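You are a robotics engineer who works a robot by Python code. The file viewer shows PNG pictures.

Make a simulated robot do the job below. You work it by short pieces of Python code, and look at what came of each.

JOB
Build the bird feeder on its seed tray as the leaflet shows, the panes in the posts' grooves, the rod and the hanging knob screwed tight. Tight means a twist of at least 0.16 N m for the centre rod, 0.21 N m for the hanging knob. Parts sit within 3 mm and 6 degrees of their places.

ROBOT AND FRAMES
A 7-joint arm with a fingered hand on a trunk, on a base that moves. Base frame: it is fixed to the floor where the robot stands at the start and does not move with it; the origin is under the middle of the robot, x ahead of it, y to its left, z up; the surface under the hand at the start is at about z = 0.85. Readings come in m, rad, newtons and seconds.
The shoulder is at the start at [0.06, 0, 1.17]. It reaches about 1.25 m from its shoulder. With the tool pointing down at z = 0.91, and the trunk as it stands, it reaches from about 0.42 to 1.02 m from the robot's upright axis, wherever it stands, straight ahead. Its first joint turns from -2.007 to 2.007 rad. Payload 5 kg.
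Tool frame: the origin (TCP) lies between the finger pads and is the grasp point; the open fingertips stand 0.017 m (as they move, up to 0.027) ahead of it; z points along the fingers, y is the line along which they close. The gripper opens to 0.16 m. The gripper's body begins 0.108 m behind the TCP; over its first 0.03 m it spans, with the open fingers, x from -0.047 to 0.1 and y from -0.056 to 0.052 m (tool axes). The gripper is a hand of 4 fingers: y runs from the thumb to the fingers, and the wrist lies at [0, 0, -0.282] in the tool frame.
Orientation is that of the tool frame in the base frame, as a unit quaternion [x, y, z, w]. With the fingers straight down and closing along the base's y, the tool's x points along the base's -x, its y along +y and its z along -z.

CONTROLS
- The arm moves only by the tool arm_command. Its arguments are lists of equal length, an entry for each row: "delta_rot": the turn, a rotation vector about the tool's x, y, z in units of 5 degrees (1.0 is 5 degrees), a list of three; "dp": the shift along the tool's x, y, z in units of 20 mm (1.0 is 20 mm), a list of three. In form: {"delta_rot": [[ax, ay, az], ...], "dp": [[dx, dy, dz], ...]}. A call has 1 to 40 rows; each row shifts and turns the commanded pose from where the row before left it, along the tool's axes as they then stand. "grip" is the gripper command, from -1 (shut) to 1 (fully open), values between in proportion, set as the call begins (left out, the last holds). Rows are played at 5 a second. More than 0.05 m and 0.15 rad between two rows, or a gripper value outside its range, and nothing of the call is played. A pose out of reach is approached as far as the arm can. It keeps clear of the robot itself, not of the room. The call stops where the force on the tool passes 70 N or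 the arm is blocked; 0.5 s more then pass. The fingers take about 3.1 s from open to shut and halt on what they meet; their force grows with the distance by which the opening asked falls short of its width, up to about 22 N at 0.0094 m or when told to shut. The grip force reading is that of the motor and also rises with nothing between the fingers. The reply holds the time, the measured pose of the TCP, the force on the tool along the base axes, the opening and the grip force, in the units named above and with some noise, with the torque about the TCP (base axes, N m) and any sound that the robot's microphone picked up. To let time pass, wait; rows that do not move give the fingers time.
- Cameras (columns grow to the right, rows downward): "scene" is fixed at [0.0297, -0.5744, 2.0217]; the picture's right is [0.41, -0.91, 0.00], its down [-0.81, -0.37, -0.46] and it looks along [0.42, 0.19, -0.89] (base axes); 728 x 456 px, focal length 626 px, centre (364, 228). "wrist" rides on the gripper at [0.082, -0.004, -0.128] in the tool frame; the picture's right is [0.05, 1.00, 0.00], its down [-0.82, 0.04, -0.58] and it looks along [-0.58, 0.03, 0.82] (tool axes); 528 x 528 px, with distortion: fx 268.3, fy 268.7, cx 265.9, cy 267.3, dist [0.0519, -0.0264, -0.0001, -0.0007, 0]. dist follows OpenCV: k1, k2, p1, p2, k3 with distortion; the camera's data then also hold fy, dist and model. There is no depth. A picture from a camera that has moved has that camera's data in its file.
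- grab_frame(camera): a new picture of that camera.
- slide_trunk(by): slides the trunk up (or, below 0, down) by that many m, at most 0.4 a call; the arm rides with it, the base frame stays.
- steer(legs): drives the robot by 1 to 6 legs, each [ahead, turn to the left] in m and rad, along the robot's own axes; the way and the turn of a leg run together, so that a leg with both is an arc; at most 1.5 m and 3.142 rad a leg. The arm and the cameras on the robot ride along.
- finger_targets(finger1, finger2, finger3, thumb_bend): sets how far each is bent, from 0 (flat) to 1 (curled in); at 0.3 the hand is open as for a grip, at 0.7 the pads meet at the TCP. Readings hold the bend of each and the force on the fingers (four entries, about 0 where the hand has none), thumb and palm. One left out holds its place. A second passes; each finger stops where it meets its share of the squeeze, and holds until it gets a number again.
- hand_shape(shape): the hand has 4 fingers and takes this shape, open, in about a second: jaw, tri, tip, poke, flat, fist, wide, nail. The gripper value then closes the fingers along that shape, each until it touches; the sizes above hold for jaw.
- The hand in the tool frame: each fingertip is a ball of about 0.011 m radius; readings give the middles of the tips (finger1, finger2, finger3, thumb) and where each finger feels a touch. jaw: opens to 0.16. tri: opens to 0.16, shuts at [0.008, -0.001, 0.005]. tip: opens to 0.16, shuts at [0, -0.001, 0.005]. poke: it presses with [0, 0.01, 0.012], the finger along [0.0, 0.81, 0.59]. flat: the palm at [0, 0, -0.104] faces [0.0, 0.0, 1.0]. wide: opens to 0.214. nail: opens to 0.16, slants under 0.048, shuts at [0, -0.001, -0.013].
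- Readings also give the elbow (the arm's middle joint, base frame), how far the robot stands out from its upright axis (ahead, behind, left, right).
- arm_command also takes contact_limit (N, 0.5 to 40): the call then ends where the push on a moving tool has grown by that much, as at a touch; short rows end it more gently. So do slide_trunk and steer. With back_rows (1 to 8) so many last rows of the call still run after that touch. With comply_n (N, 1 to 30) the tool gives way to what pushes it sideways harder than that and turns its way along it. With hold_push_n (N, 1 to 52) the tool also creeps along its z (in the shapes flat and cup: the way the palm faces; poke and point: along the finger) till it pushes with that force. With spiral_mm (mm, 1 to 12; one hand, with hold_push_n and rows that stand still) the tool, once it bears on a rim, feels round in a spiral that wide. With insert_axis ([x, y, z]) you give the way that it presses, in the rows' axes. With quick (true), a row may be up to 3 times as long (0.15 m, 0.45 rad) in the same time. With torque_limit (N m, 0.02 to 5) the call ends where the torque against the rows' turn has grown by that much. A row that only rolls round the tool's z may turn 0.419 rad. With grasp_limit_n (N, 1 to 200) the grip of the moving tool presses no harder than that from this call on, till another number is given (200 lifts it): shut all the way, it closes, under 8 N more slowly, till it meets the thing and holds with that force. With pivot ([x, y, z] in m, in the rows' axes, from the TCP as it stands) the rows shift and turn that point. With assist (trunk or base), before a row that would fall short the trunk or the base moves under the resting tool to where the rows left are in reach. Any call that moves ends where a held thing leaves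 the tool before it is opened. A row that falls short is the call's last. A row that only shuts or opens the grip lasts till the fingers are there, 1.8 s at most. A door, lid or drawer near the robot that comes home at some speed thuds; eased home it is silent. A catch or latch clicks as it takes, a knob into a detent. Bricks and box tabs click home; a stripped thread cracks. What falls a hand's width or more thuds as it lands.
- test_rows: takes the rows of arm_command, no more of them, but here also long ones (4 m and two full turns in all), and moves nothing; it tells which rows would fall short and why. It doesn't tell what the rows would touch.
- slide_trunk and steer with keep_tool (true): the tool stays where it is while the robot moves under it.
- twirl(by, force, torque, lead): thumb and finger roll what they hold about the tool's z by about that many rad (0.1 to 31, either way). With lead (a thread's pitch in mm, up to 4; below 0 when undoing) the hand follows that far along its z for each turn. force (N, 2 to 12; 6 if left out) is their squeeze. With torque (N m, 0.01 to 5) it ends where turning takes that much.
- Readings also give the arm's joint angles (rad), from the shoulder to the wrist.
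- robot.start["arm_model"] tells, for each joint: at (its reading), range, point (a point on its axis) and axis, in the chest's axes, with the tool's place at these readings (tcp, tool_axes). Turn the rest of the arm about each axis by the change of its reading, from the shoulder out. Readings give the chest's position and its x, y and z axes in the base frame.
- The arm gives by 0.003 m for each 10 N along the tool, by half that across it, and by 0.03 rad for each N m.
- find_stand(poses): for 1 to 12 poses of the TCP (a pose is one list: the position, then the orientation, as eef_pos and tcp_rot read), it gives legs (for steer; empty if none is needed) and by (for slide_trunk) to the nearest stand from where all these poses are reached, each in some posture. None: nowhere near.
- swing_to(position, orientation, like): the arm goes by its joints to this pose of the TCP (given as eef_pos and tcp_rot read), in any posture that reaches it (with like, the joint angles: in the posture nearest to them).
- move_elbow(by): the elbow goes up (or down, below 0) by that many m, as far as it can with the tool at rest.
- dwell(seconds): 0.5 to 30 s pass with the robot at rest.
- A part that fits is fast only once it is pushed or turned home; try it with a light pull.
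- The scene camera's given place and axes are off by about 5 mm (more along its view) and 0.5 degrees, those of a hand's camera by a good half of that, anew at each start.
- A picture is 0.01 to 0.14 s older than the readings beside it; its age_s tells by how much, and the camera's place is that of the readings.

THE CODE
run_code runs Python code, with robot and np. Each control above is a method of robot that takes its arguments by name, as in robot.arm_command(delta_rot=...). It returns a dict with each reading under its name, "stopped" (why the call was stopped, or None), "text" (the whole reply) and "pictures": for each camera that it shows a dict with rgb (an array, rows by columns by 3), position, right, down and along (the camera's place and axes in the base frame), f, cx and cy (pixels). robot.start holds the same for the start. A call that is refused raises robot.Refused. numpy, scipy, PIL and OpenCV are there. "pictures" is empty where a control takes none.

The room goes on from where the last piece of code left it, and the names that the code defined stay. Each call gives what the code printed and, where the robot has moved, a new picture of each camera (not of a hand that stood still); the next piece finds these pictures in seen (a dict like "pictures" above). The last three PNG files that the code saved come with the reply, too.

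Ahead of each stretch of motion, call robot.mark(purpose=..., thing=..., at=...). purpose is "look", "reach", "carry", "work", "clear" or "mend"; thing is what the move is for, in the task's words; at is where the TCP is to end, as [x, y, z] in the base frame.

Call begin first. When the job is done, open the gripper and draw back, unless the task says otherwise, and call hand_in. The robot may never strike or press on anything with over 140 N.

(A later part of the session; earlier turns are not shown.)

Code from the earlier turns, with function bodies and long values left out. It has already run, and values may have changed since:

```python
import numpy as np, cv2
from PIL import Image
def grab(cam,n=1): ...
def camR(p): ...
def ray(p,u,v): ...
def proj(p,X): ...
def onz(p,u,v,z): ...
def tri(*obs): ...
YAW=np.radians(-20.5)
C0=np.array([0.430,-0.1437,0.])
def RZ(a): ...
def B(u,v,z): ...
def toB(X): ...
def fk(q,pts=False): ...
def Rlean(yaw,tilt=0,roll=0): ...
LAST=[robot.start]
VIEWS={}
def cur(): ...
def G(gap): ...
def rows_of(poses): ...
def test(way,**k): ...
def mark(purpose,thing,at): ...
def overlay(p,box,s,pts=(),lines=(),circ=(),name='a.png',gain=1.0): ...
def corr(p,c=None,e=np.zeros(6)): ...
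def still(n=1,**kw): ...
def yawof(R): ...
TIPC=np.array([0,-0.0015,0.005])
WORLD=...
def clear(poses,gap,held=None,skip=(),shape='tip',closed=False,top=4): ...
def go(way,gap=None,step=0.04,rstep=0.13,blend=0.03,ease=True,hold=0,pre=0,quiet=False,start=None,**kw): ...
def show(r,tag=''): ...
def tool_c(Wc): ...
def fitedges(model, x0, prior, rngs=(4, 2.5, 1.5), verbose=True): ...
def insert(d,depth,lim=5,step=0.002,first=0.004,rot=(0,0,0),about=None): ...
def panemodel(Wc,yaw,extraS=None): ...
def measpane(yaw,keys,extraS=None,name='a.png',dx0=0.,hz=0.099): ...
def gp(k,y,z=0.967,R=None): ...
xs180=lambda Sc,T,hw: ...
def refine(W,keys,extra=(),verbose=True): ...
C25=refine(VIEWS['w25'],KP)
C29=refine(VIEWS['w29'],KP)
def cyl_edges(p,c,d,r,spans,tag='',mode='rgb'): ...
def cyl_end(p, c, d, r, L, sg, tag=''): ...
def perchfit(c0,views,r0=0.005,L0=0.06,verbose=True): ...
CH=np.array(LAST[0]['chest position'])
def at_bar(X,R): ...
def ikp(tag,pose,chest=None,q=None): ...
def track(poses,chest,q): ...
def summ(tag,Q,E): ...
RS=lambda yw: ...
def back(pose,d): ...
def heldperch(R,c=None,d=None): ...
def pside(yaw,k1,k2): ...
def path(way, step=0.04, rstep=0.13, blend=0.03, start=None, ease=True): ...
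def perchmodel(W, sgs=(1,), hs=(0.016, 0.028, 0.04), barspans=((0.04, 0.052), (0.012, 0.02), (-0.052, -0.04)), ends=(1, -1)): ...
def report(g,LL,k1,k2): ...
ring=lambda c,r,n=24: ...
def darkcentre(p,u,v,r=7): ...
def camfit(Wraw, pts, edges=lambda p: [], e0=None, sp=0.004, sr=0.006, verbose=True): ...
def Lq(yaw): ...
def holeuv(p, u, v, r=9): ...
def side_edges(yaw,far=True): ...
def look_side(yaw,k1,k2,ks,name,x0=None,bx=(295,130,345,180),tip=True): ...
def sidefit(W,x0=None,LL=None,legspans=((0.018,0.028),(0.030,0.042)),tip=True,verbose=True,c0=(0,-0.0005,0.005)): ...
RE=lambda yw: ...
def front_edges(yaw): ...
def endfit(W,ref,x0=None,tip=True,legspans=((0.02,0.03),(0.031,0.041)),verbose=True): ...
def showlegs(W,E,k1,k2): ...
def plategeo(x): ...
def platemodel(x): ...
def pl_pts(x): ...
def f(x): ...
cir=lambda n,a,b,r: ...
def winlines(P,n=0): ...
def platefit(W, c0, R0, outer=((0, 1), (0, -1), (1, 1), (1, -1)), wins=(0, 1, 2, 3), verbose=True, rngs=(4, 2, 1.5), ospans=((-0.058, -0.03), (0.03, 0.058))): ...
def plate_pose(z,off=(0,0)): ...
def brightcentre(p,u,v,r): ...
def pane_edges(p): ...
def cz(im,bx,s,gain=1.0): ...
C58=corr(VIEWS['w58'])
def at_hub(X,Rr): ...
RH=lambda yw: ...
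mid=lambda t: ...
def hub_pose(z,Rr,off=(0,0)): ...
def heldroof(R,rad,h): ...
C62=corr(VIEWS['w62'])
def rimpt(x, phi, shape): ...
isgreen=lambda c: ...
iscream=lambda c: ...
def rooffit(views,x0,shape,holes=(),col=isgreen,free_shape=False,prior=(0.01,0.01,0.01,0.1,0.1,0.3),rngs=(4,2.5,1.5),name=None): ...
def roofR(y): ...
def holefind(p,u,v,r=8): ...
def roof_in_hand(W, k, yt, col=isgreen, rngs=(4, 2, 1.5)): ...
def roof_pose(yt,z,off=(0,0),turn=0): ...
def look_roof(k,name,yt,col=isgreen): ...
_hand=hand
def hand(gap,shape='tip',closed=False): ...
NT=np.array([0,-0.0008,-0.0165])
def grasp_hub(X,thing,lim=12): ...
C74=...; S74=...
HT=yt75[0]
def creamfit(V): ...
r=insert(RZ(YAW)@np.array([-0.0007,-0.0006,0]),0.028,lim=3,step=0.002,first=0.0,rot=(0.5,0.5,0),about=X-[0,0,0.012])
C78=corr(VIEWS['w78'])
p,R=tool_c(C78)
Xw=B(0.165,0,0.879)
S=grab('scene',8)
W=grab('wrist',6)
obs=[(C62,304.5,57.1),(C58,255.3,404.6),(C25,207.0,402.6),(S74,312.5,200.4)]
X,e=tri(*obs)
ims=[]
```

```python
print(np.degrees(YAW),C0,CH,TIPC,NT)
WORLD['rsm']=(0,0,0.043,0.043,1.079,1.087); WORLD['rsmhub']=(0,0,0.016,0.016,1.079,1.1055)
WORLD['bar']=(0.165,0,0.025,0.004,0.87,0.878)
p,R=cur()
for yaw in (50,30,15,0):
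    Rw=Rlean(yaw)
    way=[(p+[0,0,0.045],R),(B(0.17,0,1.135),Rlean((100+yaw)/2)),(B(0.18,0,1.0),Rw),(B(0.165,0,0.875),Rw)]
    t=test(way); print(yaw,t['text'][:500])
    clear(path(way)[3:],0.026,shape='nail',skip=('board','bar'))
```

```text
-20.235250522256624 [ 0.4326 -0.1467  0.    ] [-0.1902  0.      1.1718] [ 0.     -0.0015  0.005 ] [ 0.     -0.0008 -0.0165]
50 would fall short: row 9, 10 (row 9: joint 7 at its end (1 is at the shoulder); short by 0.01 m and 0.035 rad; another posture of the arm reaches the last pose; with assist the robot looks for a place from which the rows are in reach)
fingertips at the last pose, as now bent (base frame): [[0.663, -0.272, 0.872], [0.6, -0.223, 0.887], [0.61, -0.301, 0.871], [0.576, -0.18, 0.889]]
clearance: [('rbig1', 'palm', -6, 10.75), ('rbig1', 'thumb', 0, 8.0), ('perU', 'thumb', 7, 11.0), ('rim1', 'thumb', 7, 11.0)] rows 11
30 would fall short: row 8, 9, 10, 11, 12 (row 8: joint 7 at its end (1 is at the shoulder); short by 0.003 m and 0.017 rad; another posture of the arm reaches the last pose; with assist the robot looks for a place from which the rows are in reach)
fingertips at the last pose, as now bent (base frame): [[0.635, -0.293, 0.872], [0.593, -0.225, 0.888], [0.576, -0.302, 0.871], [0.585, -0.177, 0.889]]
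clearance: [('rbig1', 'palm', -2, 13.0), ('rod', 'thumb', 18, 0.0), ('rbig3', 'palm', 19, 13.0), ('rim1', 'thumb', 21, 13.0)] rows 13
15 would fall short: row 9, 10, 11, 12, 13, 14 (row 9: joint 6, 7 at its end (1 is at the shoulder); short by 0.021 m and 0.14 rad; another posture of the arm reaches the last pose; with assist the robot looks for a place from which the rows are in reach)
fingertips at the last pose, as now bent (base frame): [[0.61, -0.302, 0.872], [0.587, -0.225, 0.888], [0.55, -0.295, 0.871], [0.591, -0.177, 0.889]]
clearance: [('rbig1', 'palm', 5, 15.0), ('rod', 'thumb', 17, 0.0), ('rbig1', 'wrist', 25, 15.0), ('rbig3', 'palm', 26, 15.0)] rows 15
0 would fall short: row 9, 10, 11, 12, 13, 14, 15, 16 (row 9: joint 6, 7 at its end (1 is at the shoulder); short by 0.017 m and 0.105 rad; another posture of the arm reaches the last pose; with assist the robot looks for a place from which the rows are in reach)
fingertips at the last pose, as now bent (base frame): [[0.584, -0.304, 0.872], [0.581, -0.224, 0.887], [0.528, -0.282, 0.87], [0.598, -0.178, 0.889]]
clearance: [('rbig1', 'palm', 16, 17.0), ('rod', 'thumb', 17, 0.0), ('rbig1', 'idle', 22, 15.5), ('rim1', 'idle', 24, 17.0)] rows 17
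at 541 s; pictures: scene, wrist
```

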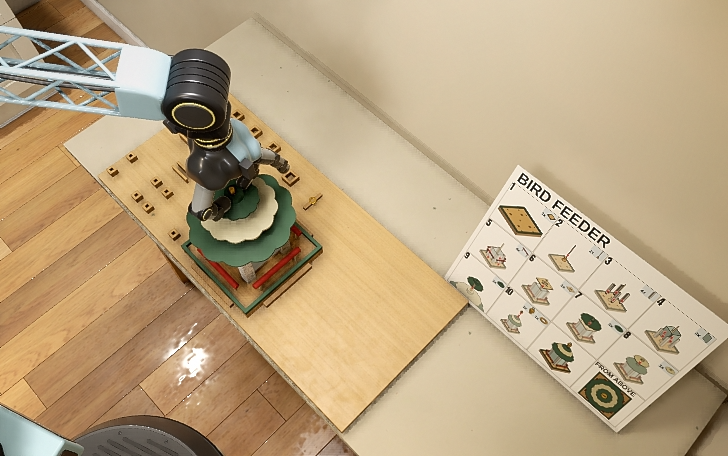

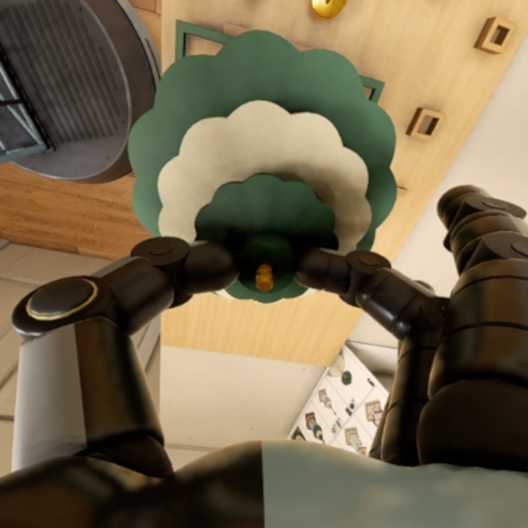

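```python
def ringfit(V,c,ro=0.008,ri=0.004,phis=None,verbose=True,rngs=(2,1.5,1.2)):
    x0=np.r_[c[:2],ro,ri]; phis=np.arange(0,360,22.5) if phis is None else phis
    def model(x):
        out=[]
        for r,nm in ((x[2],'o'),(x[3],'i')):
            for f in np.radians(phis):
                P=lambda t:np.r_[x[:2],c[2]]+r*(RZ(YAW)@np.array([np.cos(t),np.sin(t),0]))
                out.append((V,P(f-0.15),P(f+0.15),'chroma',0.3,nm))
        return out
    x,sd=fitedges(model,x0,lambda x:(x-x0)/0.005,rngs=rngs,verbose=False)
    if verbose: print(toB(np.r_[x[:2],c[2]]),'ro,ri',x[2:]*1000,'dist',np.linalg.norm(V['position']-c))
    return x
ims=[]
for cam,u,v in obs[:3]:
    c=onz(cam,u,v,0.880); x=ringfit(cam,c)
    cc=np.r_[x[:2],0.880]; cb=toB(cc)
    L=[ring(cc,x[2]),ring(cc,x[3])]+[[B(cb[0]+a,cb[1]+b,z) for a,b in ((-.025,-.004),(.025,-.004),(.025,.004),(-.025,.004),(-.025,-.004))] for z in (0.87,0.878)]
    h=32; b=(int(u)-h,max(0,int(v)-h),int(u)+h,max(0,int(v)-h)+2*h)
    ims.append(np.vstack([cz(cam['rgb'],b,8),overlay(cam,b,8,lines=L,name=None)]))
Image.fromarray(np.hstack(ims)).save('a.png')
# every stored wrist view that sees the washer
Xw=B(0.1655,0,0.88)
for k,V in VIEWS.items():
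    if k[0]=='w':
        Vc=corr(V); d=Xw-Vc['position']
        if d@Vc['along']>0.05:
            q=proj(Vc,Xw)
            if 10<q[0]<518 and 10<q[1]<430: print(k,np.round(q),'d %.2f'%np.linalg.norm(d),'elev %.0f'%np.degrees(np.arcsin(-d[2]/np.linalg.norm(d))),end=' | ')
```

```text
[ 0.1648 -0.0013  0.88  ] ro,ri [8.3242 3.7879] dist 0.42143095259244784
[0.1673 0.     0.88  ] ro,ri [9.9665 2.5349] dist 0.32411129792721693
[0.1653 0.0005 0.88  ] ro,ri [8.9749 3.5199] dist 0.31131490963416864
w0 [262.  91.] d 0.35 elev 87 | w1 [201. 123.] d 0.33 elev 76 | w2 [209. 127.] d 0.33 elev 77 | w3 [209. 128.] d 0.33 elev 77 | w4 [215. 122.] d 0.37 elev 78 | w5 [222. 257.] d 0.44 elev 56 | w6 [217. 256.] d 0.43 elev 56 | w7 [214. 267.] d 0.41 elev 53 | w8 [406. 168.] d 0.38 elev 60 | w9 [114. 127.] d 0.37 elev 62 | wr0 [208. 262.] d 0.40 elev 54 | wr1 [207. 262.] d 0.40 elev 54 | wr2 [208. 261.] d 0.40 elev 54 | wr3 [206. 263.] d 0.40 elev 54 | wr4 [141. 205.] d 0.38 elev 57 | wr5 [142. 207.] d 0.38 elev 57 | wr6 [141. 205.] d 0.38 elev 57 | w10 [313. 268.] d 0.32 elev 19 | w11 [235. 257.] d 0.37 elev 45 | w12 [231. 279.] d 0.35 elev 40 | w13 [366. 189.] d 0.32 elev 52 | w14 [235. 309.] d 0.47 elev 34 | w15 [222. 301.] d 0.39 elev 35 | w16 [464. 178.] d 0.37 elev 43 | w19 [ 23. 196.] d 0.34 elev 43 | w20 [338. 418.] d 0.34 elev 53 | w22 [214. 119.] d 0.43 elev 66 | w23 [200.  58.] d 0.33 elev 56 | w24 [368. 236.] d 0.31 elev 63 | w25 [205. 402.] d 0.31 elev 61 | w28 [ 91. 244.] d 0.44 elev 64 | w29 [ 17. 237.] d 0.33 elev 55 | w32 [452. 249.] d 0.19 elev 66 | w33 [445. 263.] d 0.19 elev 63 | w34 [438. 277.] d 0.17 elev 60 | w35 [438. 278.] d 0.17 elev 60 | w41 [126. 337.] d 0.45 elev 22 | w42 [116. 354.] d 0.43 elev 19 | w43 [116. 355.] d 0.44 elev 19 | w44 [255. 336.] d 0.40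 elev 25 | w45 [257. 339.] d 0.39 elev 24 | w46 [255. 350.] d 0.39 elev 22 | w47 [111. 324.] d 0.41 elev 24 | w48 [103. 339.] d 0.39 elev 21 | w49 [103. 339.] d 0.39 elev 21 | w50 [430. 268.] d 0.31 elev 33 | w51 [433. 268.] d 0.31 elev 31 | w52 [438. 281.] d 0.30 elev 29 | w53 [ 47. 187.] d 0.42 elev 11 | w54 [ 29. 193.] d 0.40 elev 10 | w55 [ 29. 193.] d 0.40 elev 10 | w56 [255. 361.] d 0.43 elev 70 | w57 [256. 400.] d 0.33 elev 63 | w58 [255. 403.] d 0.32 elev 63 | w62 [305.  56.] d 0.42 elev 55 | w67 [386. 153.] d 0.44 elev 64 | w68 [395. 162.] d 0.40 elev 62 | w69 [422. 180.] d 0.34 elev 56 | w70 [496. 164.] d 0.32 elev 30 | w72 [367. 195.] d 0.44 elev 61 | w73 [385. 215.] d 0.38 elev 56 | w76 [375. 176.] d 0.44 elev 62 | w77 [380. 182.] d 0.41 elev 61 | w78 [389. 189.] d 0.39 elev 60 | w79 [389. 189.] d 0.39 elev 60 |
at 541 s; pictures: a.png
```

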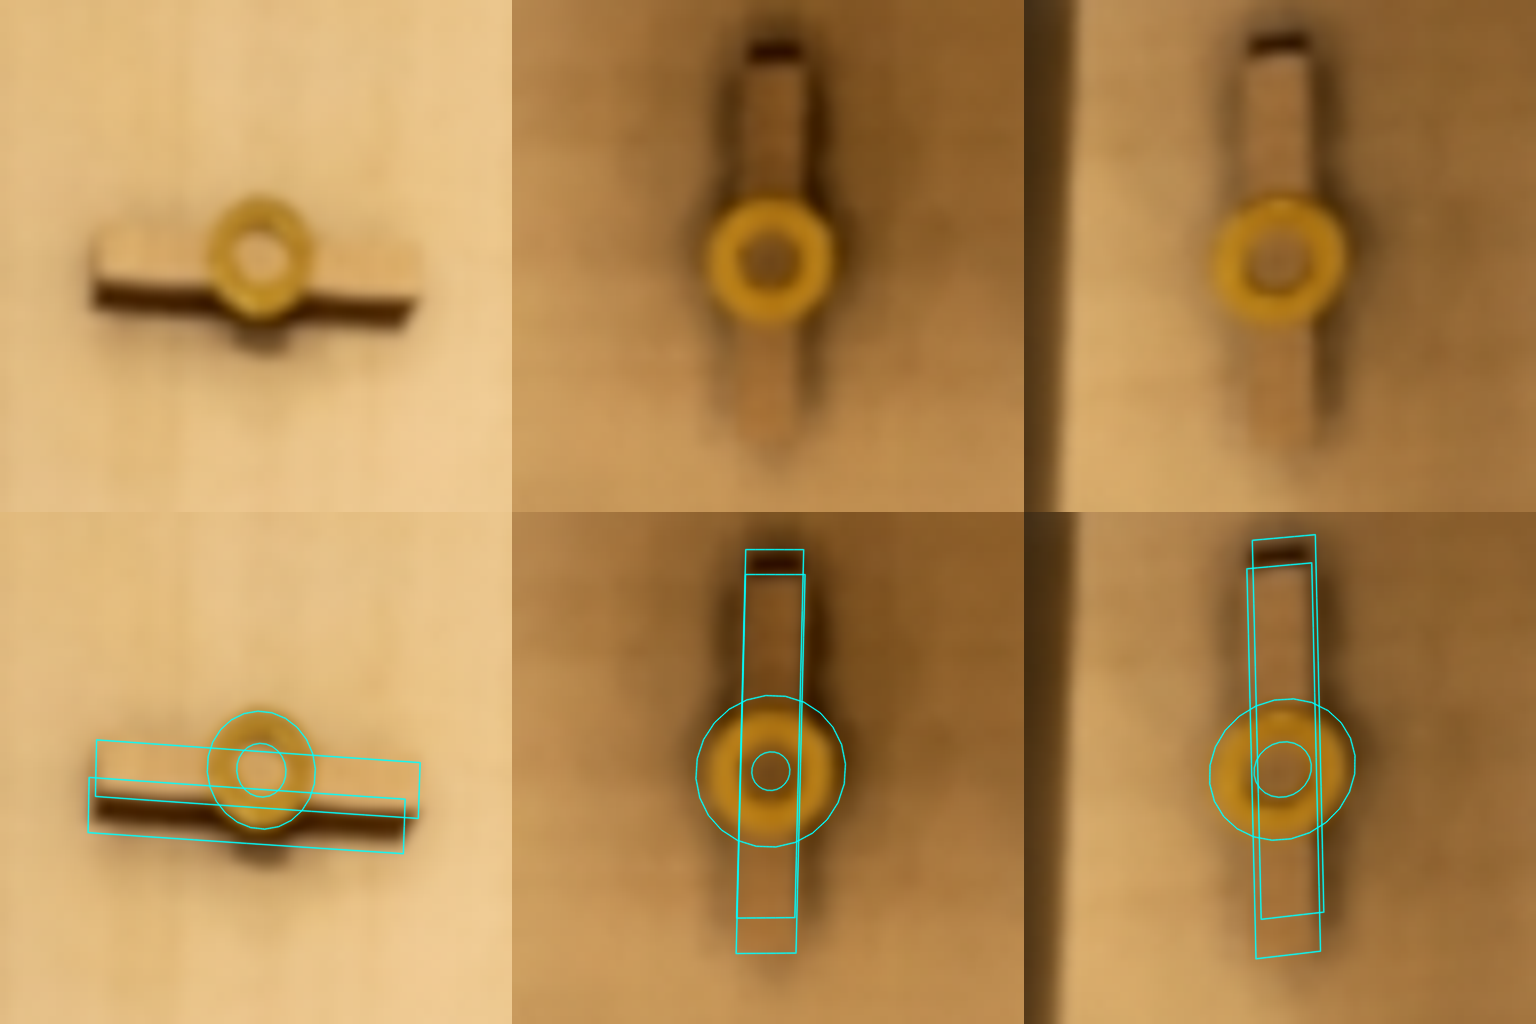

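```python
ims=[]
for k in ('w34','w35','w32','w10','w44','w50','w70','w12'):
    V=corr(VIEWS[k]); q=proj(V,Xw); h=32 if k in('w34','w35','w32') else 24; s=384//(2*h)
    b=(int(q[0])-h,int(q[1])-h,int(q[0])+h,int(q[1])+h); im=cz(V['rgb'],b,s); 
    o=np.zeros((384,384,3),np.uint8); o[:im.shape[0],:im.shape[1]]=im[:384,:384]; ims.append(o)
Image.fromarray(np.vstack([np.hstack(ims[:4]),np.hstack(ims[4:])])).save('a.png')
```

```text
at 541 s; pictures: a.png
```

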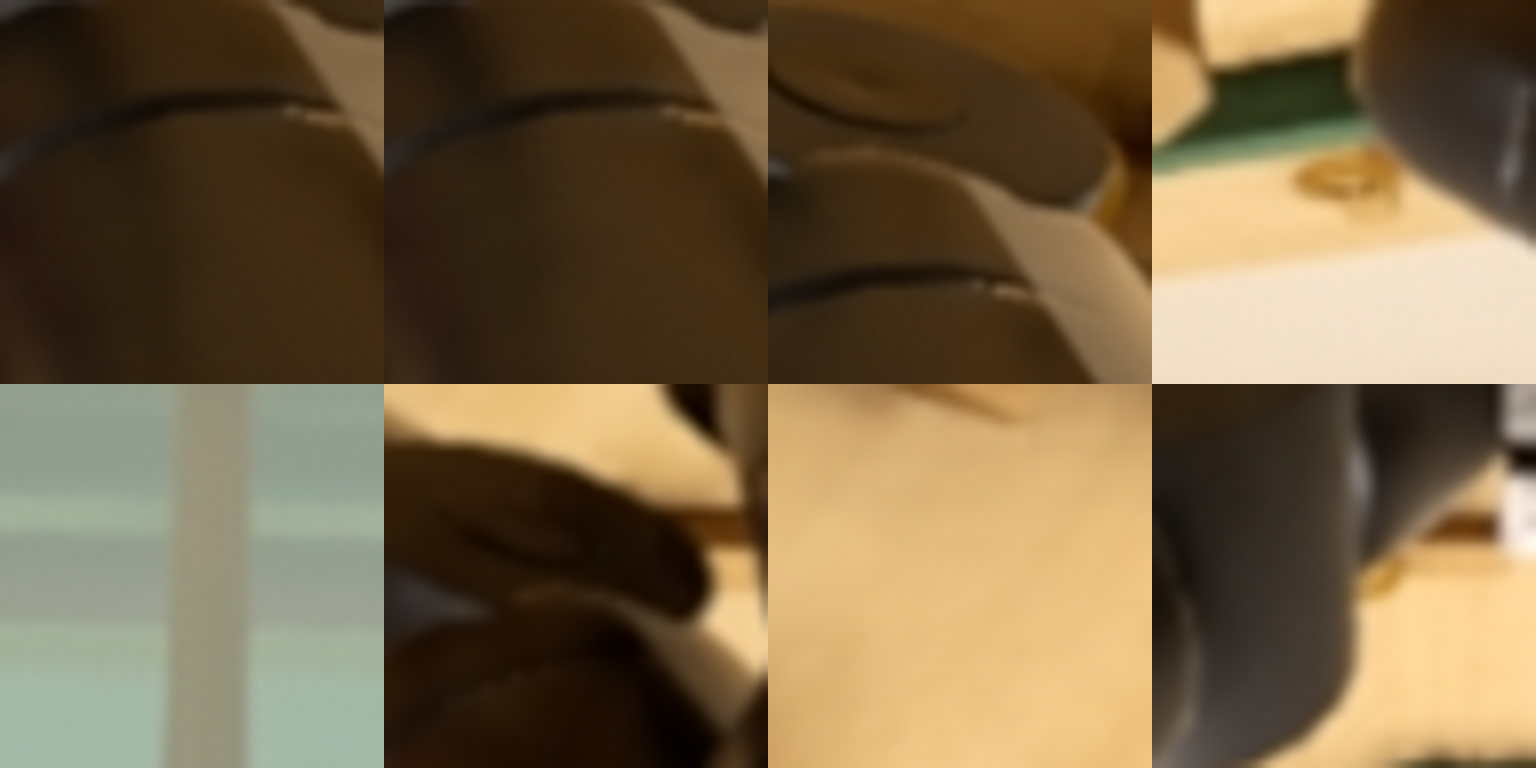

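```python
p,R=cur(); WORLD['bar']=(0.1655,0,0.025,0.004,0.87,0.876)
Rw=Rlean(360)
way=[(p+[0,0,0.025],R,0.015),(p+[0,0,0.052],Rlean(125),0.02),(B(0.08,0,1.15),Rlean(215)),(B(0.17,0,1.14),Rlean(305)),(B(0.195,0,1.08),Rlean(350)),(B(0.185,0,0.99),Rw),(B(0.170,0,0.905),Rw,0.025)]
poses=path(way,step=0.04,rstep=0.145); print(len(poses))
t=robot.test_rows(**rows_of(poses[:41])); print(t['text'][:400])
clear(poses[2:],0.042,shape='nail',top=8)
q=np.array(LAST[0]['joint angles']); Q,E=track(poses,CH,q); summ('washer',Q,E)
```

```text
41
every row is in reach
fingertips at the last pose, as now bent (base frame): [[0.588, -0.306, 0.901], [0.586, -0.226, 0.917], [0.532, -0.284, 0.9], [0.603, -0.18, 0.919]]
clearance: [('rsmhub', 'thumb', 8, 0.0), ('rsmhub', 'finger', 12, 0.0), ('rod', 'thumb', 14, 0.0), ('rod', 'finger', 19, 0.0), ('rsm', 'thumb', 21, 0.0), ('rbig1', 'palm', 21, 38.0), ('rsm', 'finger', 22, 0.0), ('rbig1', 'idle', 24, 38.0)] rows 38
washer err 0.000 margin 0.00 j5 min|j6| 0.81 travel [0.8 1.  1.2 0.7 0.7 0.8 4.1] end [ 0.1   0.84 -0.27  1.54 -2.86 -0.81 -1.69]
at 541 s; pictures: scene, wrist
```

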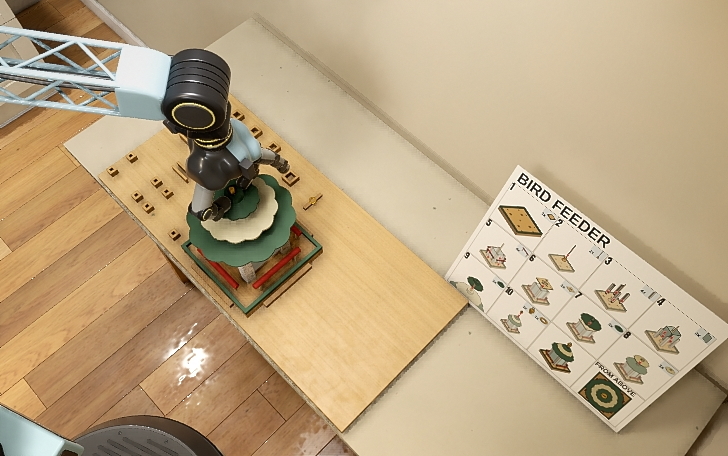

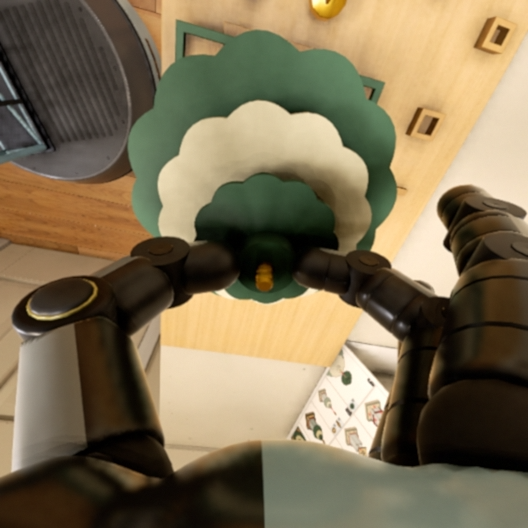

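```python
def forearm(Q):
    out=[]
    for q_ in Q:
        _,_,pts=fk(q_,True); e,w=pts[3]+CH,pts[5]+CH; L=np.linspace(e,w,30)
        out.append(np.linalg.norm(L-B(0,0,1.119),axis=1).min())
    return min(out)
fa=forearm(Q); print('forearm axis to rod top',fa); assert fa>0.11
mark('clear','small roof',p+[0,0,0.05])
r=still(2,grip=G(0.042),grasp_limit_n=5); show(r); print(r['fingertips'],r['touch'])
assert r['finger_gap']>0.037 and max(r['finger forces'])<1.5
mark('reach','washer',way[-1][0])
r=go(way,step=0.04,rstep=0.15,hold=0); print(r['fingertips'],r['elbow'])
W=grab('wrist',8); VIEWS['w80']=W; S=grab('scene',6); VIEWS['s80']=S
Image.fromarray(cz(W['rgb'],(0,0,528,528),2)).save('a.png')
Image.fromarray(cz(S['rgb'],(150,100,400,320),4)).save('b.png')
```

```text
forearm axis to rod top 0.15940099425909446
 t 542.4 stop:  | tips [ 0.0011 -0.0009  1.0847] yaw 99.8 F [0.4, -0.1, 0.5] M [0.0, -0.02, 0.01] gap 0.0413 ff [0.1, 0.0, 0.0, 0.1, 0.0, 0.1] q [-0.74  1.   -1.56  1.94 -2.09 -1.37  2.17]
    {'mean force': [0.15, 0.28, 0.56]}
Traceback (most recent call last):
  File "code206", line 9, in <module>
    r=still(2,grip=G(0.042),grasp_limit_n=5); show(r); print(r['fingertips'],r['touch'])
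                                                                             ~^^^^^^^^^
KeyError: 'touch'
at 542 s; pictures: scene, wrist
```

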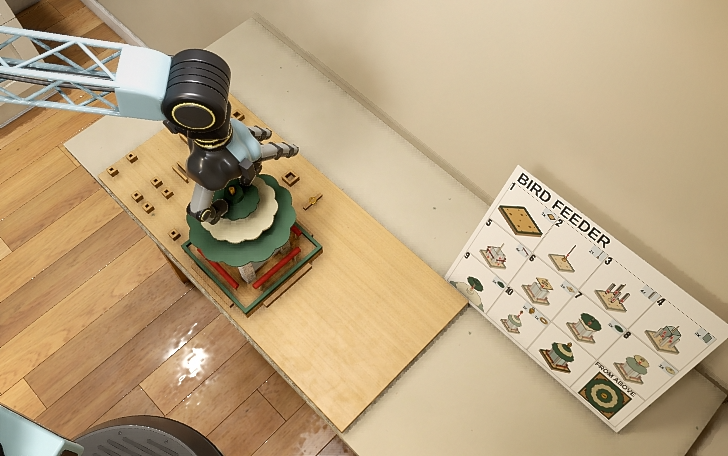

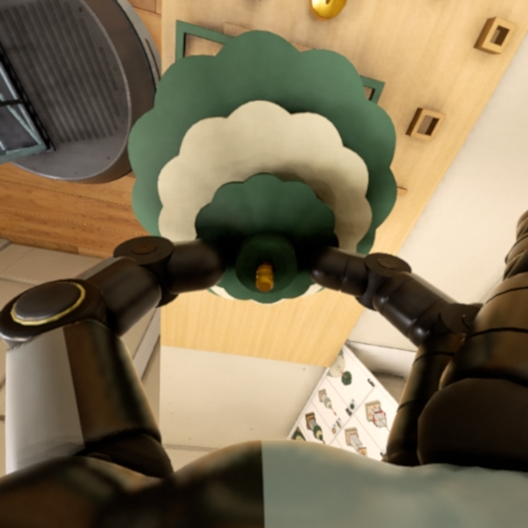

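```python
VIEWS['w79b']=grab('wrist',6)
mark('reach','washer',way[-1][0])
r=go(way,step=0.04,rstep=0.148,hold=0); print(r['fingertips'],r['elbow'])
W=grab('wrist',8); VIEWS['w80']=W; S=grab('scene',6); VIEWS['s80']=S
Image.fromarray(cz(W['rgb'],(0,0,528,528),2)).save('a.png')
Image.fromarray(cz(S['rgb'],(150,100,400,320),4)).save('b.png')
```

```text
t 550.7 stop:  | tips [0.1706 0.0031 0.9029] yaw -0.1 F [0.3, 1.0, -0.5] M [0.02, -0.03, 0.02] gap 0.0413 ff [0.0, 0.0, 0.0, 0.1, 0.1, 0.1] q [-0.16  0.94 -0.68  1.53 -2.45 -0.92 -1.97]
[[0.0295, 0.1238, -0.0147], [0.0, 0.0311, -0.0121], [-0.0304, 0.1239, -0.0149], [0.0, -0.0333, -0.0129]] [0.2899, 0.0399, 1.4412]
at 551 s; pictures: scene, wrist, a.png, b.png
```

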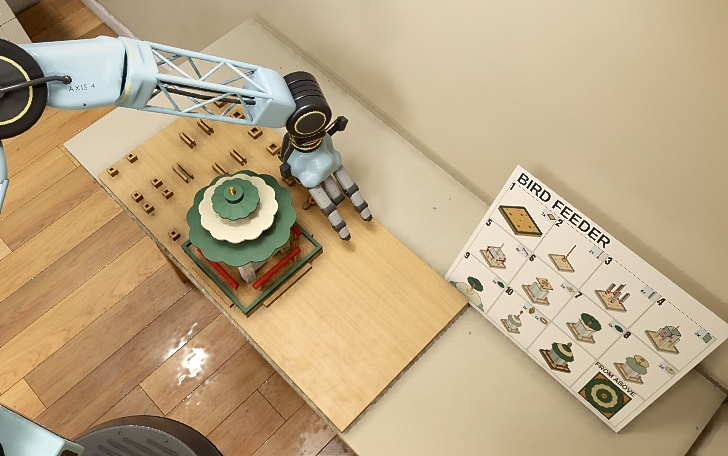

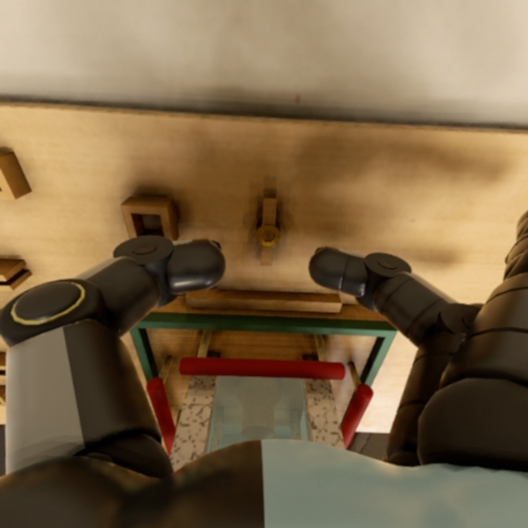

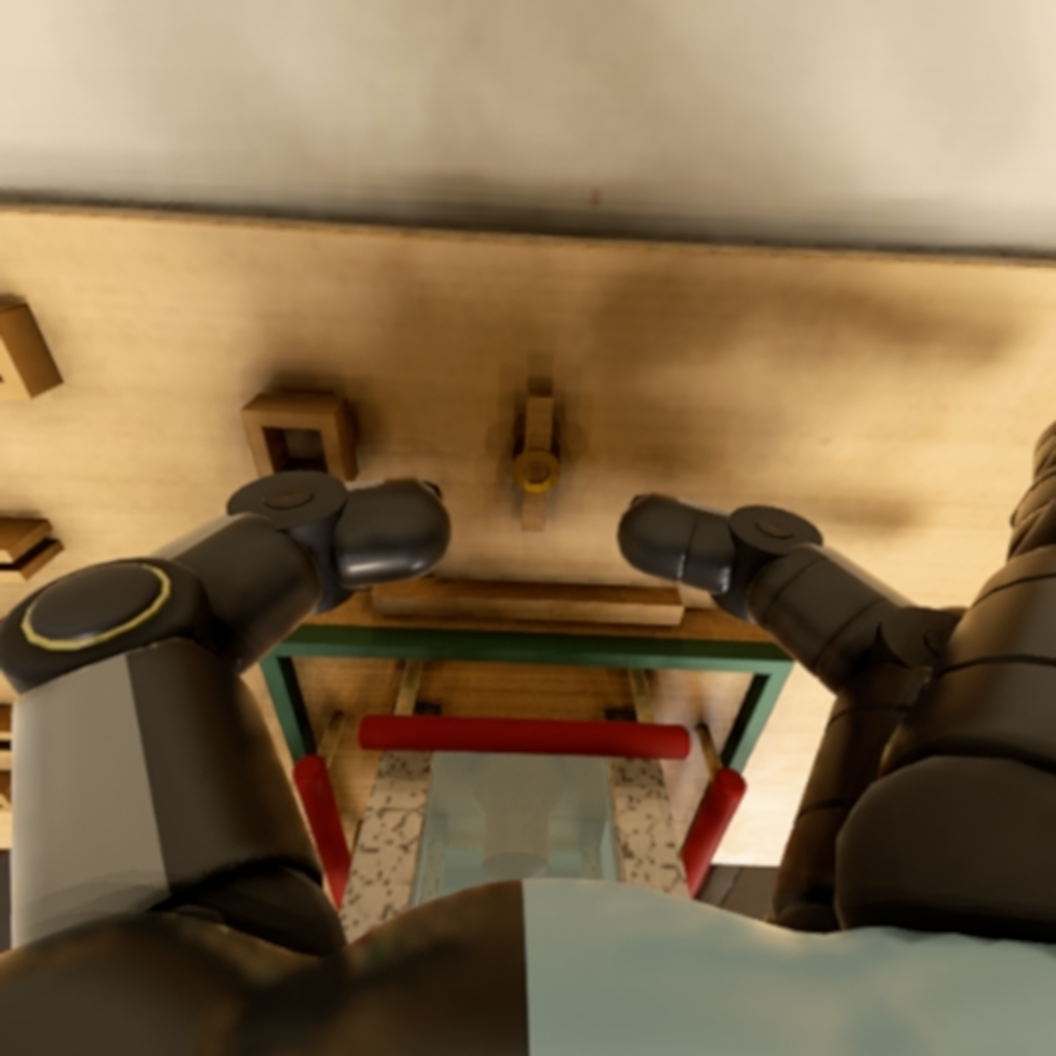

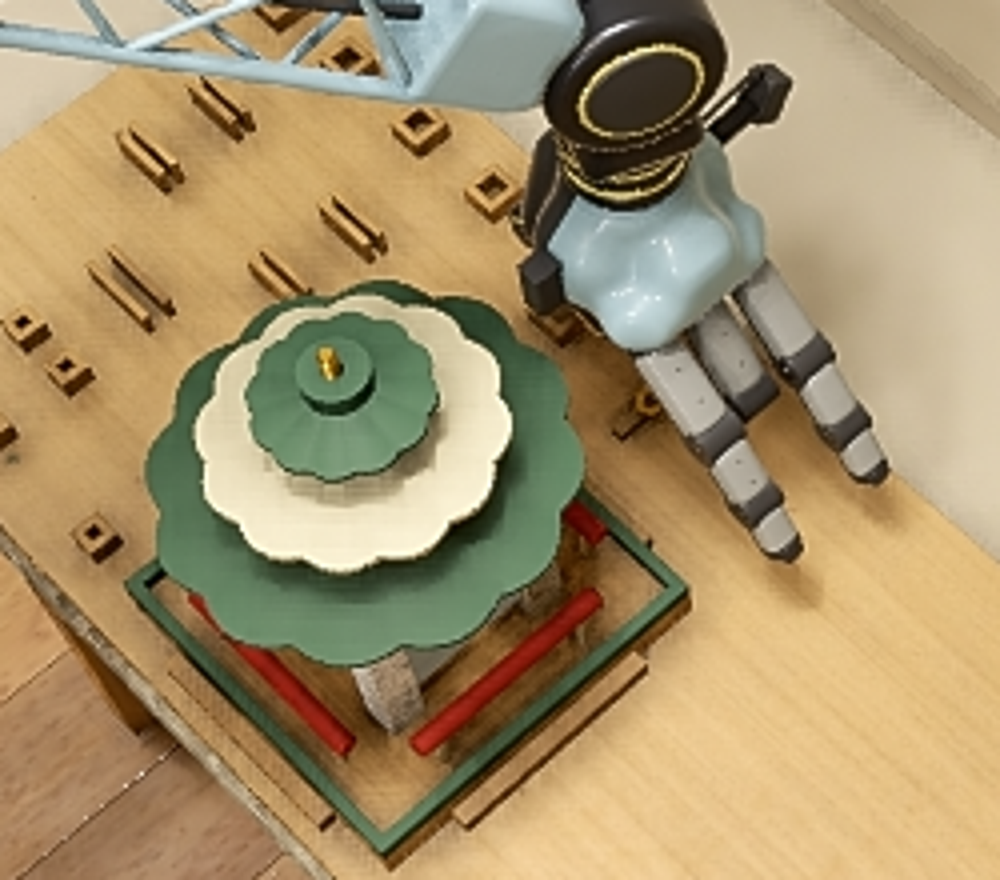

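```python
Wc=corr(W); pt,Rt=tool_c(Wc); print(toB(pt),yawof(Rt),Rt[:,2])
Image.fromarray(cz(W['rgb'],(110,170,330,300),7,1.3)).save('a.png')
S79=corr(VIEWS['s79']); S80=corr(VIEWS['s80'])
def intool(cam,p,R):
    q=dict(cam); Rc=R.T@camR(cam); q.update(position=R.T@(cam['position']-p),right=Rc[:,0],down=Rc[:,1],along=Rc[:,2]); return q
p79,R79=tool_c(corr(VIEWS['w79']))
X,e=tri((intool(S79,p79,R79),246,167),(intool(S80,pt,Rt),150+541/4,100+282/4)); print('block in tool',X,e)
print('camera in scene',(proj(S80,Wc['position'])-[150,100])*4)
Image.fromarray(np.hstack([cz(S79['rgb'],(170,90,300,230),6,1.2),cz(S80['rgb'],(250,90,380,230),6,1.2)])).save('b.png')
```

```text
[0.1706 0.0016 0.9079] -0.08759520459170979 [ 0.0038 -0.0018 -1.    ]
block in tool [-0.0551  0.0012 -0.1453] [0.002008795033945799, 0.0020087950339457744]
camera in scene [747.8597 119.6063]
at 551 s; pictures: a.png, b.png
```

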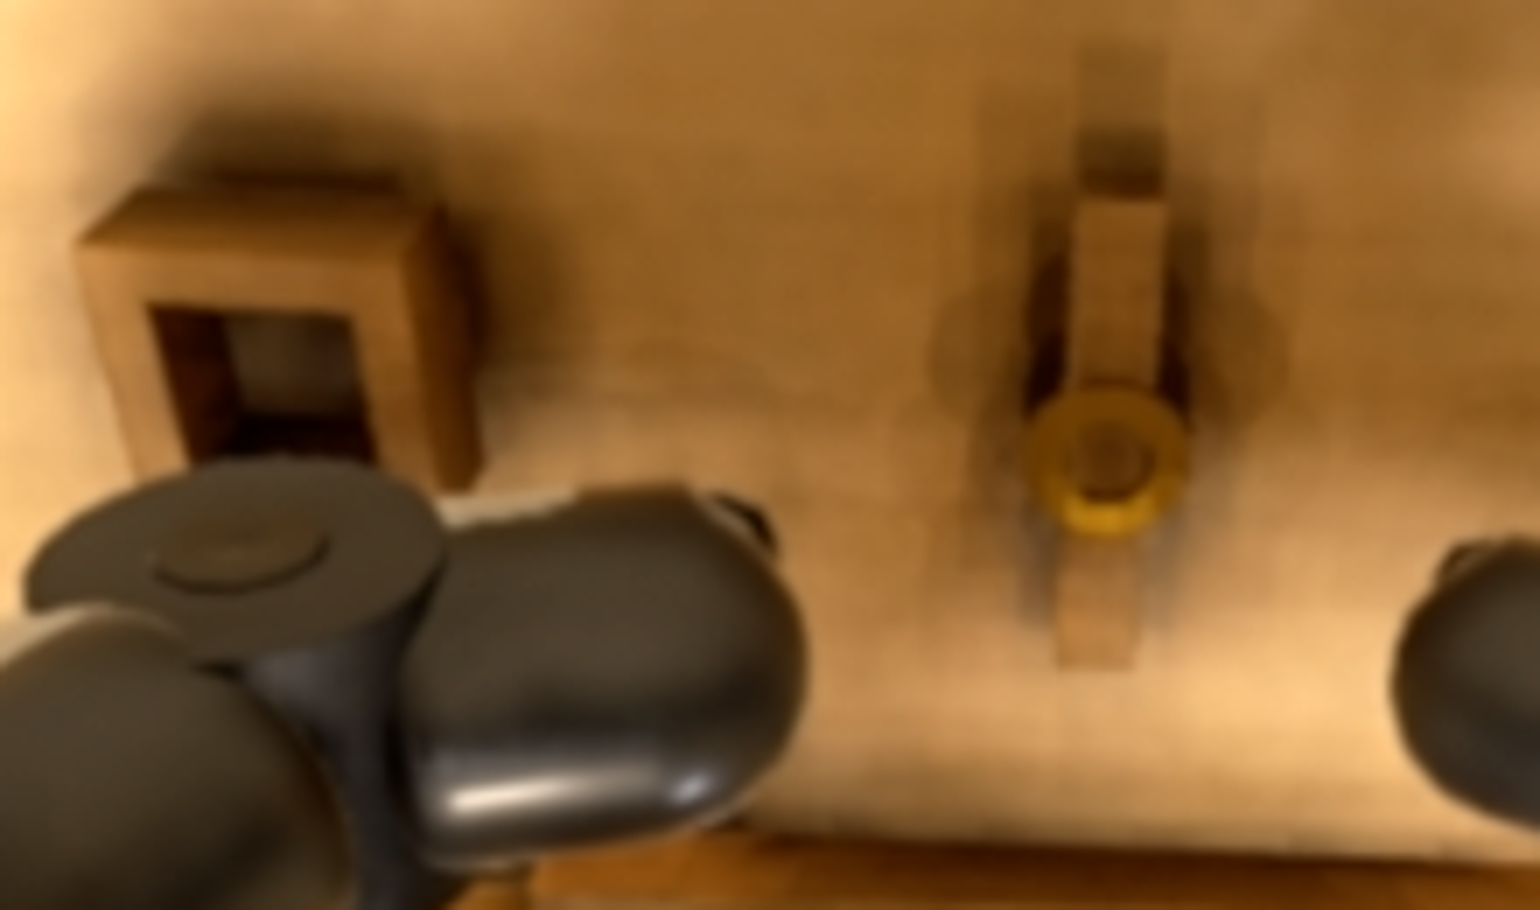

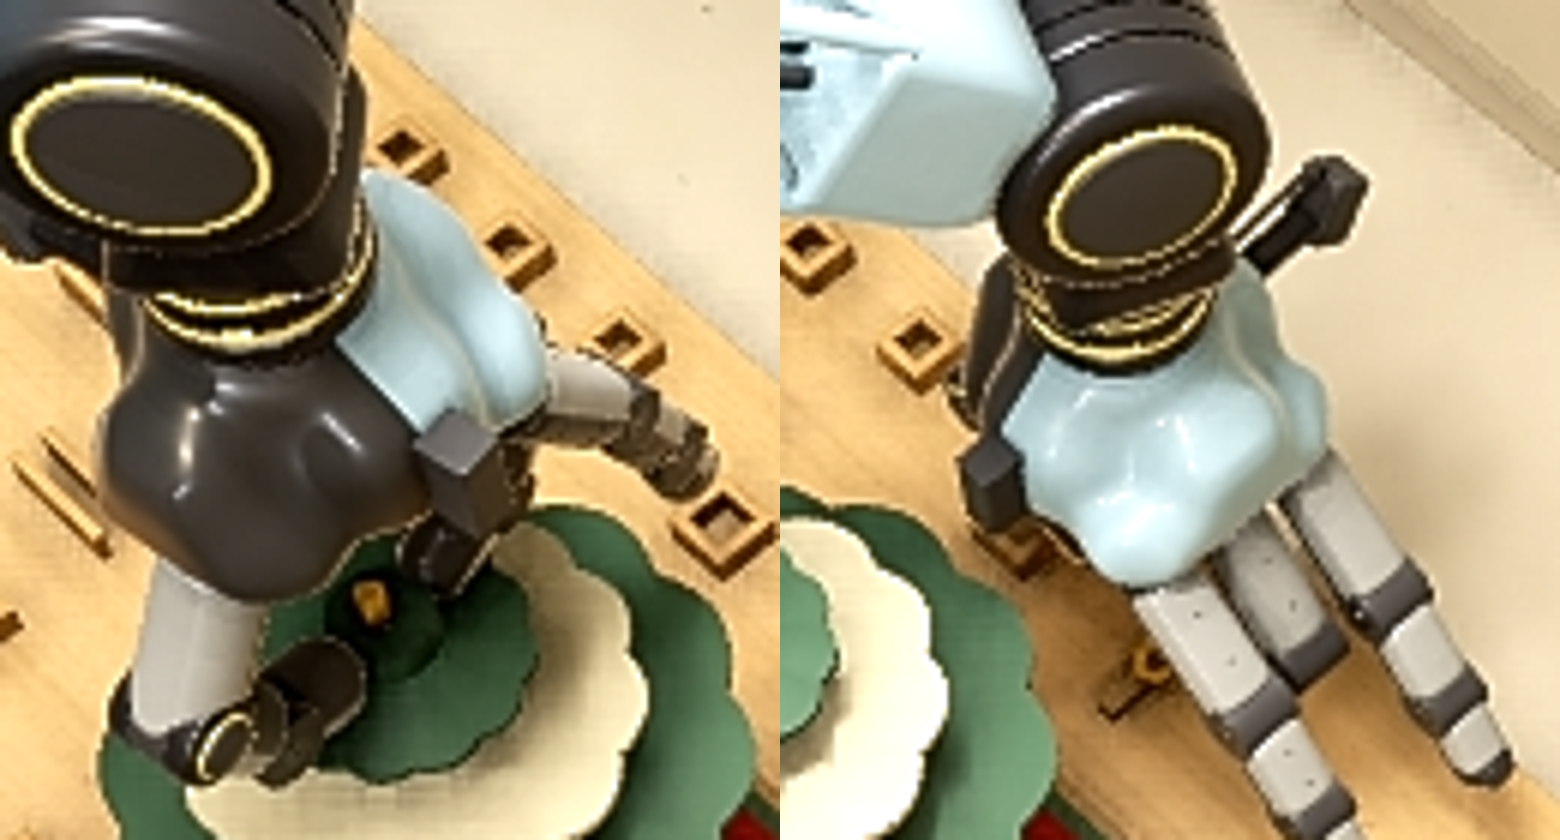

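```python
A_=intool(S79,p79,R79); B_=intool(S80,pt,Rt)
la=lambda x,y:(A_,170+x/6,90+y/6); lb=lambda x,y:(B_,250+(x-780)/6,90+y/6)
print('top centre',tri(la(457,442),lb(985,455)))
for pt_ in [(415,447),(457,412),(497,437),(462,472)]:
    o,d=ray(*la(*pt_)); print((o+d*(-0.16-o[2])/d[2]).round(4))
WT=intool(Wc,pt,Rt)
def onx(cam,u,v,x): o,d=ray(cam,u,v); return o+d*(x-o[0])/d[0]
px=lambda x,y:(110+x/7,170+y/7)
for q_ in [(238,552),(22,590),(445,540),(270,456),(220,662)]: print('thumb joint disc',onx(WT,*px(*q_),0.0125).round(4))
print('nail thumb',onx(WT,*px(745,505),0.004).round(4),onx(WT,*px(775,545),0.0).round(4))
for nm,q_,z in [('holder base',(440,205),.87),('holder base',(483,470),.87),('holder top',(400,248),.882),('holder top',(400,248),.885),('holder top L',(78,242),.882),('holder base L',(140,190),.87),('bar top near',(1122,203),.876),('bar top far',(1095,668),.876),('bar base',(1122,130),.87),('washer',(1109,461),.8775),('washer L',(1026,461),.8775),('washer R',(1192,461),.8775),('washer near',(1112,383),.8765),('washer far',(1105,540),.8775)]:
    print(nm,toB(onz(Wc,*px(*q_),z)))
# heights from vertical edges
for nm,b_,t_ in [('holder',(440,205),(400,248)),('bar',(1122,130),(1122,203))]:
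    Xb=onz(Wc,*px(*b_),0.87); zs=np.linspace(0.87,0.89,81); e=[np.linalg.norm(proj(Wc,np.r_[Xb[:2],z])-px(*t_)) for z in zs]; print(nm,zs[np.argmin(e)],min(e))
```

```text
top centre (array([-0.0566,  0.0005, -0.1587]), [2.1720551226683976e-05, 2.172055122670195e-05])
[-0.0497 -0.0071 -0.16  ]
[-0.0516  0.0067 -0.16  ]
[-0.0643  0.0068 -0.16  ]
[-0.0638 -0.006  -0.16  ]
thumb joint disc [ 0.0125 -0.059  -0.0207]
thumb joint disc [ 0.0125 -0.0703 -0.0264]
thumb joint disc [ 0.0125 -0.0462 -0.018 ]
thumb joint disc [ 0.0125 -0.0614 -0.0077]
thumb joint disc [ 0.0125 -0.0555 -0.0333]
nail thumb [ 0.004  -0.0296  0.003 ] [ 0.     -0.0274  0.0036]
holder base [0.1844 0.0633 0.87  ]
holder base [0.157  0.0633 0.87  ]
holder top [0.1852 0.0633 0.882 ]
holder top [0.1865 0.0622 0.885 ]
holder top L [0.1842 0.0903 0.882 ]
holder base L [0.1843 0.09   0.87  ]
bar top near [0.1902 0.0013 0.876 ]
bar top far [0.1402 0.0011 0.876 ]
bar base [0.1947 0.0015 0.87  ]
washer [0.1653 0.0011 0.8775]
washer L [0.1649 0.009  0.8775]
washer R [ 0.1657 -0.0069  0.8775]
washer near [0.173  0.0012 0.8765]
washer far [0.1565 0.001  0.8775]
holder 0.881 0.8551391269367619
bar 0.88775 0.4592217526355734
at 551 s; pictures: none, as the robot has not moved
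```

```python
_hand0=_hand
def _hand(gap,shape='tip',closed=False):
    nm,C,r=_hand0(gap,shape,closed); ex_=[(-0.057,0,z) for z in (-0.155,-0.145,-0.133)]
    return list(nm)+['block']*3,np.vstack([C,ex_]),np.r_[r,[0.008]*3]
WORLD['holder1']=(0.171,0.0768,0.0135,0.0135,0.87,0.882); WORLD['holders']=(0.13,0.26,0.07,0.12,0.87,0.886)
Xw=B(0.1653,0.0011,0.8768); Rn=Rlean(360,3); WTOOL=np.array([0,-0.0005,-0.008])
t=Xw-Rn@WTOOL; print(toB(t))
way=[(t+[0,0,0.020],Rn,0.008),(t+[0,0,0.005],Rn,0.005),(t-[0,0,0.004],Rn,0.0015)]
ps=path(way,blend=0.01,start=(pt,Rt)); clear(ps[:-5],0.023,shape='nail',skip=('board','bar'),top=6)
mark('reach','washer',t)
r=go(way,gap=0.023,blend=0.01,start=(pt,Rt),contact_limit=2.0); print(r['fingertips'],r.get('touch'))
W=grab('wrist',8); VIEWS['w81']=W; Wc=corr(W); p1,R1=tool_c(Wc); print(toB(p1))
WT=intool(Wc,p1,R1)
im=overlay(WT,(196,205,336,325),8,lines=[ring(WTOOL,0.008),[np.array([0,-0.03,-0.008]),np.array([0,0.03,-0.008])]],name='a.png',gain=1.5)
```

```text
[0.1649 0.0006 0.8688]
clearance: [('holder1', 'thumb', 1, 9.0), ('rbig1', 'block', 6, 3.0), ('rbig1', 'palm', 21, 0.0), ('rbig1', 'idle', 24, 0.0), ('rim1', 'idle', 25, 9.0), ('rim4', 'idle', 26, 9.0)] rows 9
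 t 553.9 stop: stopped in row 13: the force on the tool changed by as much as was ask | tips [0.1656 0.0004 0.8626] yaw -0.1 F [0.0, -0.9, 2.0] M [-0.01, -0.03, 0.0] gap 0.023 ff [0.1, 0.9, 0.0, 0.0, 1.2, 0.1] q [-0.13  1.   -0.66  1.5  -2.45 -0.94 -1.96]
[[0.0297, 0.1239, -0.0143], [0.0, 0.0224, -0.0128], [-0.03, 0.122, -0.0132], [-0.0001, -0.0242, -0.0141]] [None, [0.0055, 0.0147, -0.0012], None, [0.0059, -0.0182, -0.0012]]
[ 0.1658 -0.0011  0.8676]
at 554 s; pictures: scene, wrist, a.png
```

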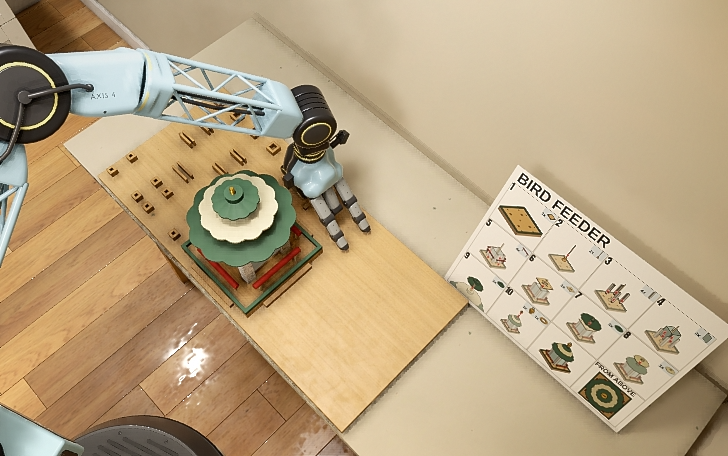

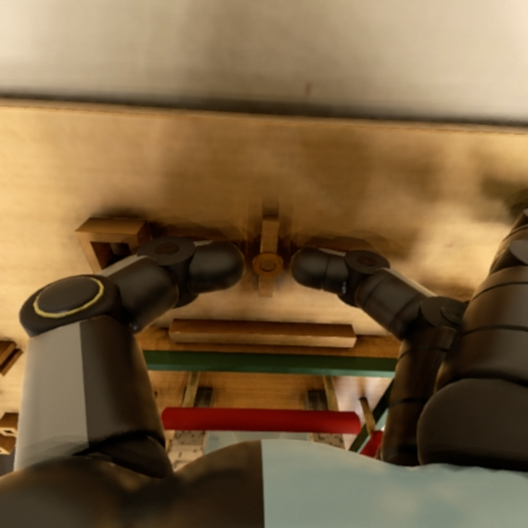

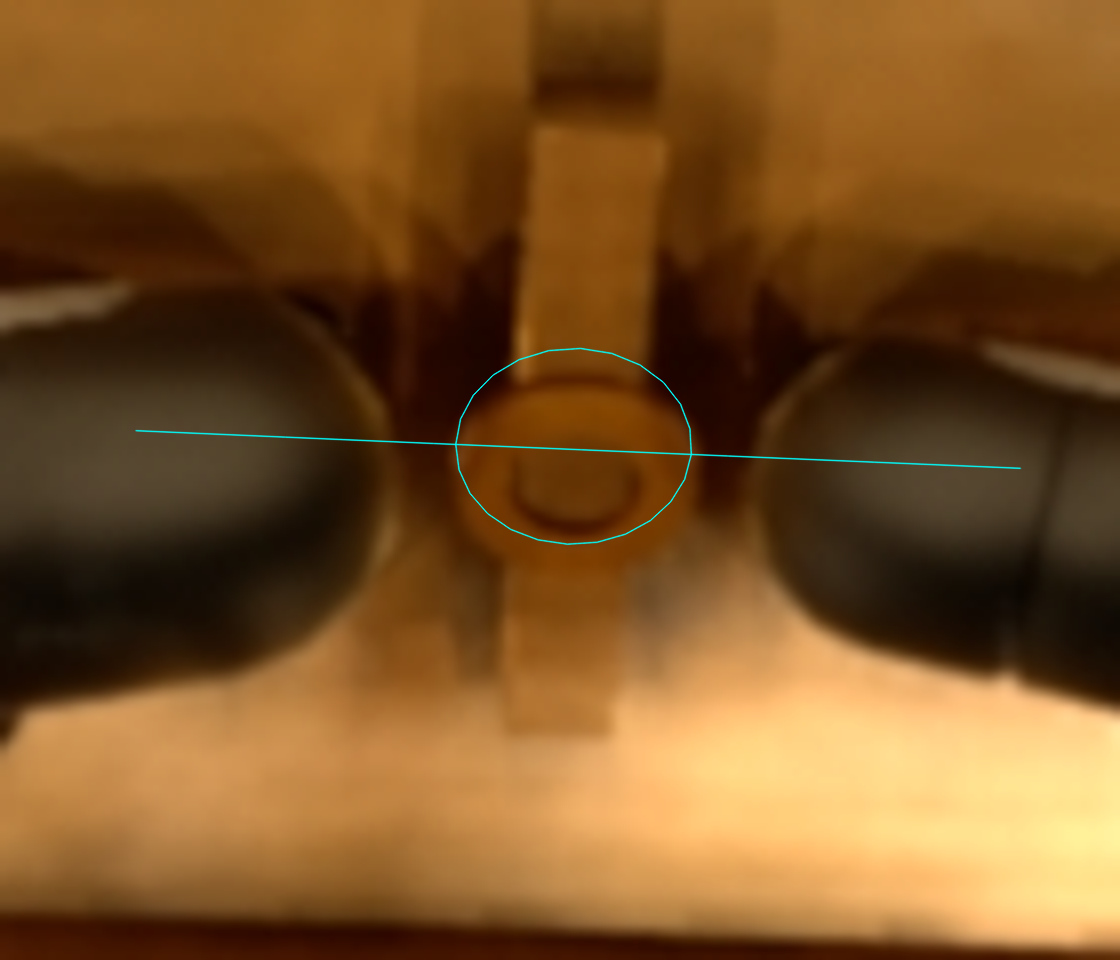

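```python
px=lambda x,y:(196+x/8,205+y/8)
# board plane in tool frame from nail touches
n_=R1.T@np.array([0,0,1.]); P0=np.array([0.0057,0,-0.0012])
def onh(cam,u,v,h):
    o,d=ray(cam,u,v); return o+d*((P0+h*n_-o)@n_)/(d@n_)
for h in (0.006,0.008,0.010):
    a,b=onh(WT,*px(598,130),h),onh(WT,*px(558,737),h); c=onh(WT,*px(574,482),h+0.0016)
    print(h,'bar len',np.linalg.norm(a-b).round(4),'mid',((a+b)/2).round(4),'washer',c.round(4),'OD',np.linalg.norm(onh(WT,*px(451,476),h+.0008)-onh(WT,*px(700,487),h+.0008)).round(4))
print(tri((corr(VIEWS['w80']),110+1109/7,170+461/7),(Wc,*px(574,482))))
# holder corner as a check of the board plane
print(toB(onz(Wc,*px(574,482),0.8776)))
```

```text
0.006 bar len 0.052 mid [-0.0022 -0.0002 -0.0068] washer [-0.0024 -0.0004 -0.0084] OD 0.0172
0.008 bar len 0.0511 mid [-0.0008 -0.0003 -0.0089] washer [-0.001  -0.0004 -0.0105] OD 0.0169
0.01 bar len 0.0502 mid [ 0.0006 -0.0004 -0.011 ] washer [ 0.0005 -0.0005 -0.0126] OD 0.0166
(array([ 0.5888, -0.204 ,  0.8794]), [0.0008333059663570723, 0.0008333059663569302])
[ 0.165  -0.0006  0.8776]
at 554 s; pictures: none, as the robot has not moved
```

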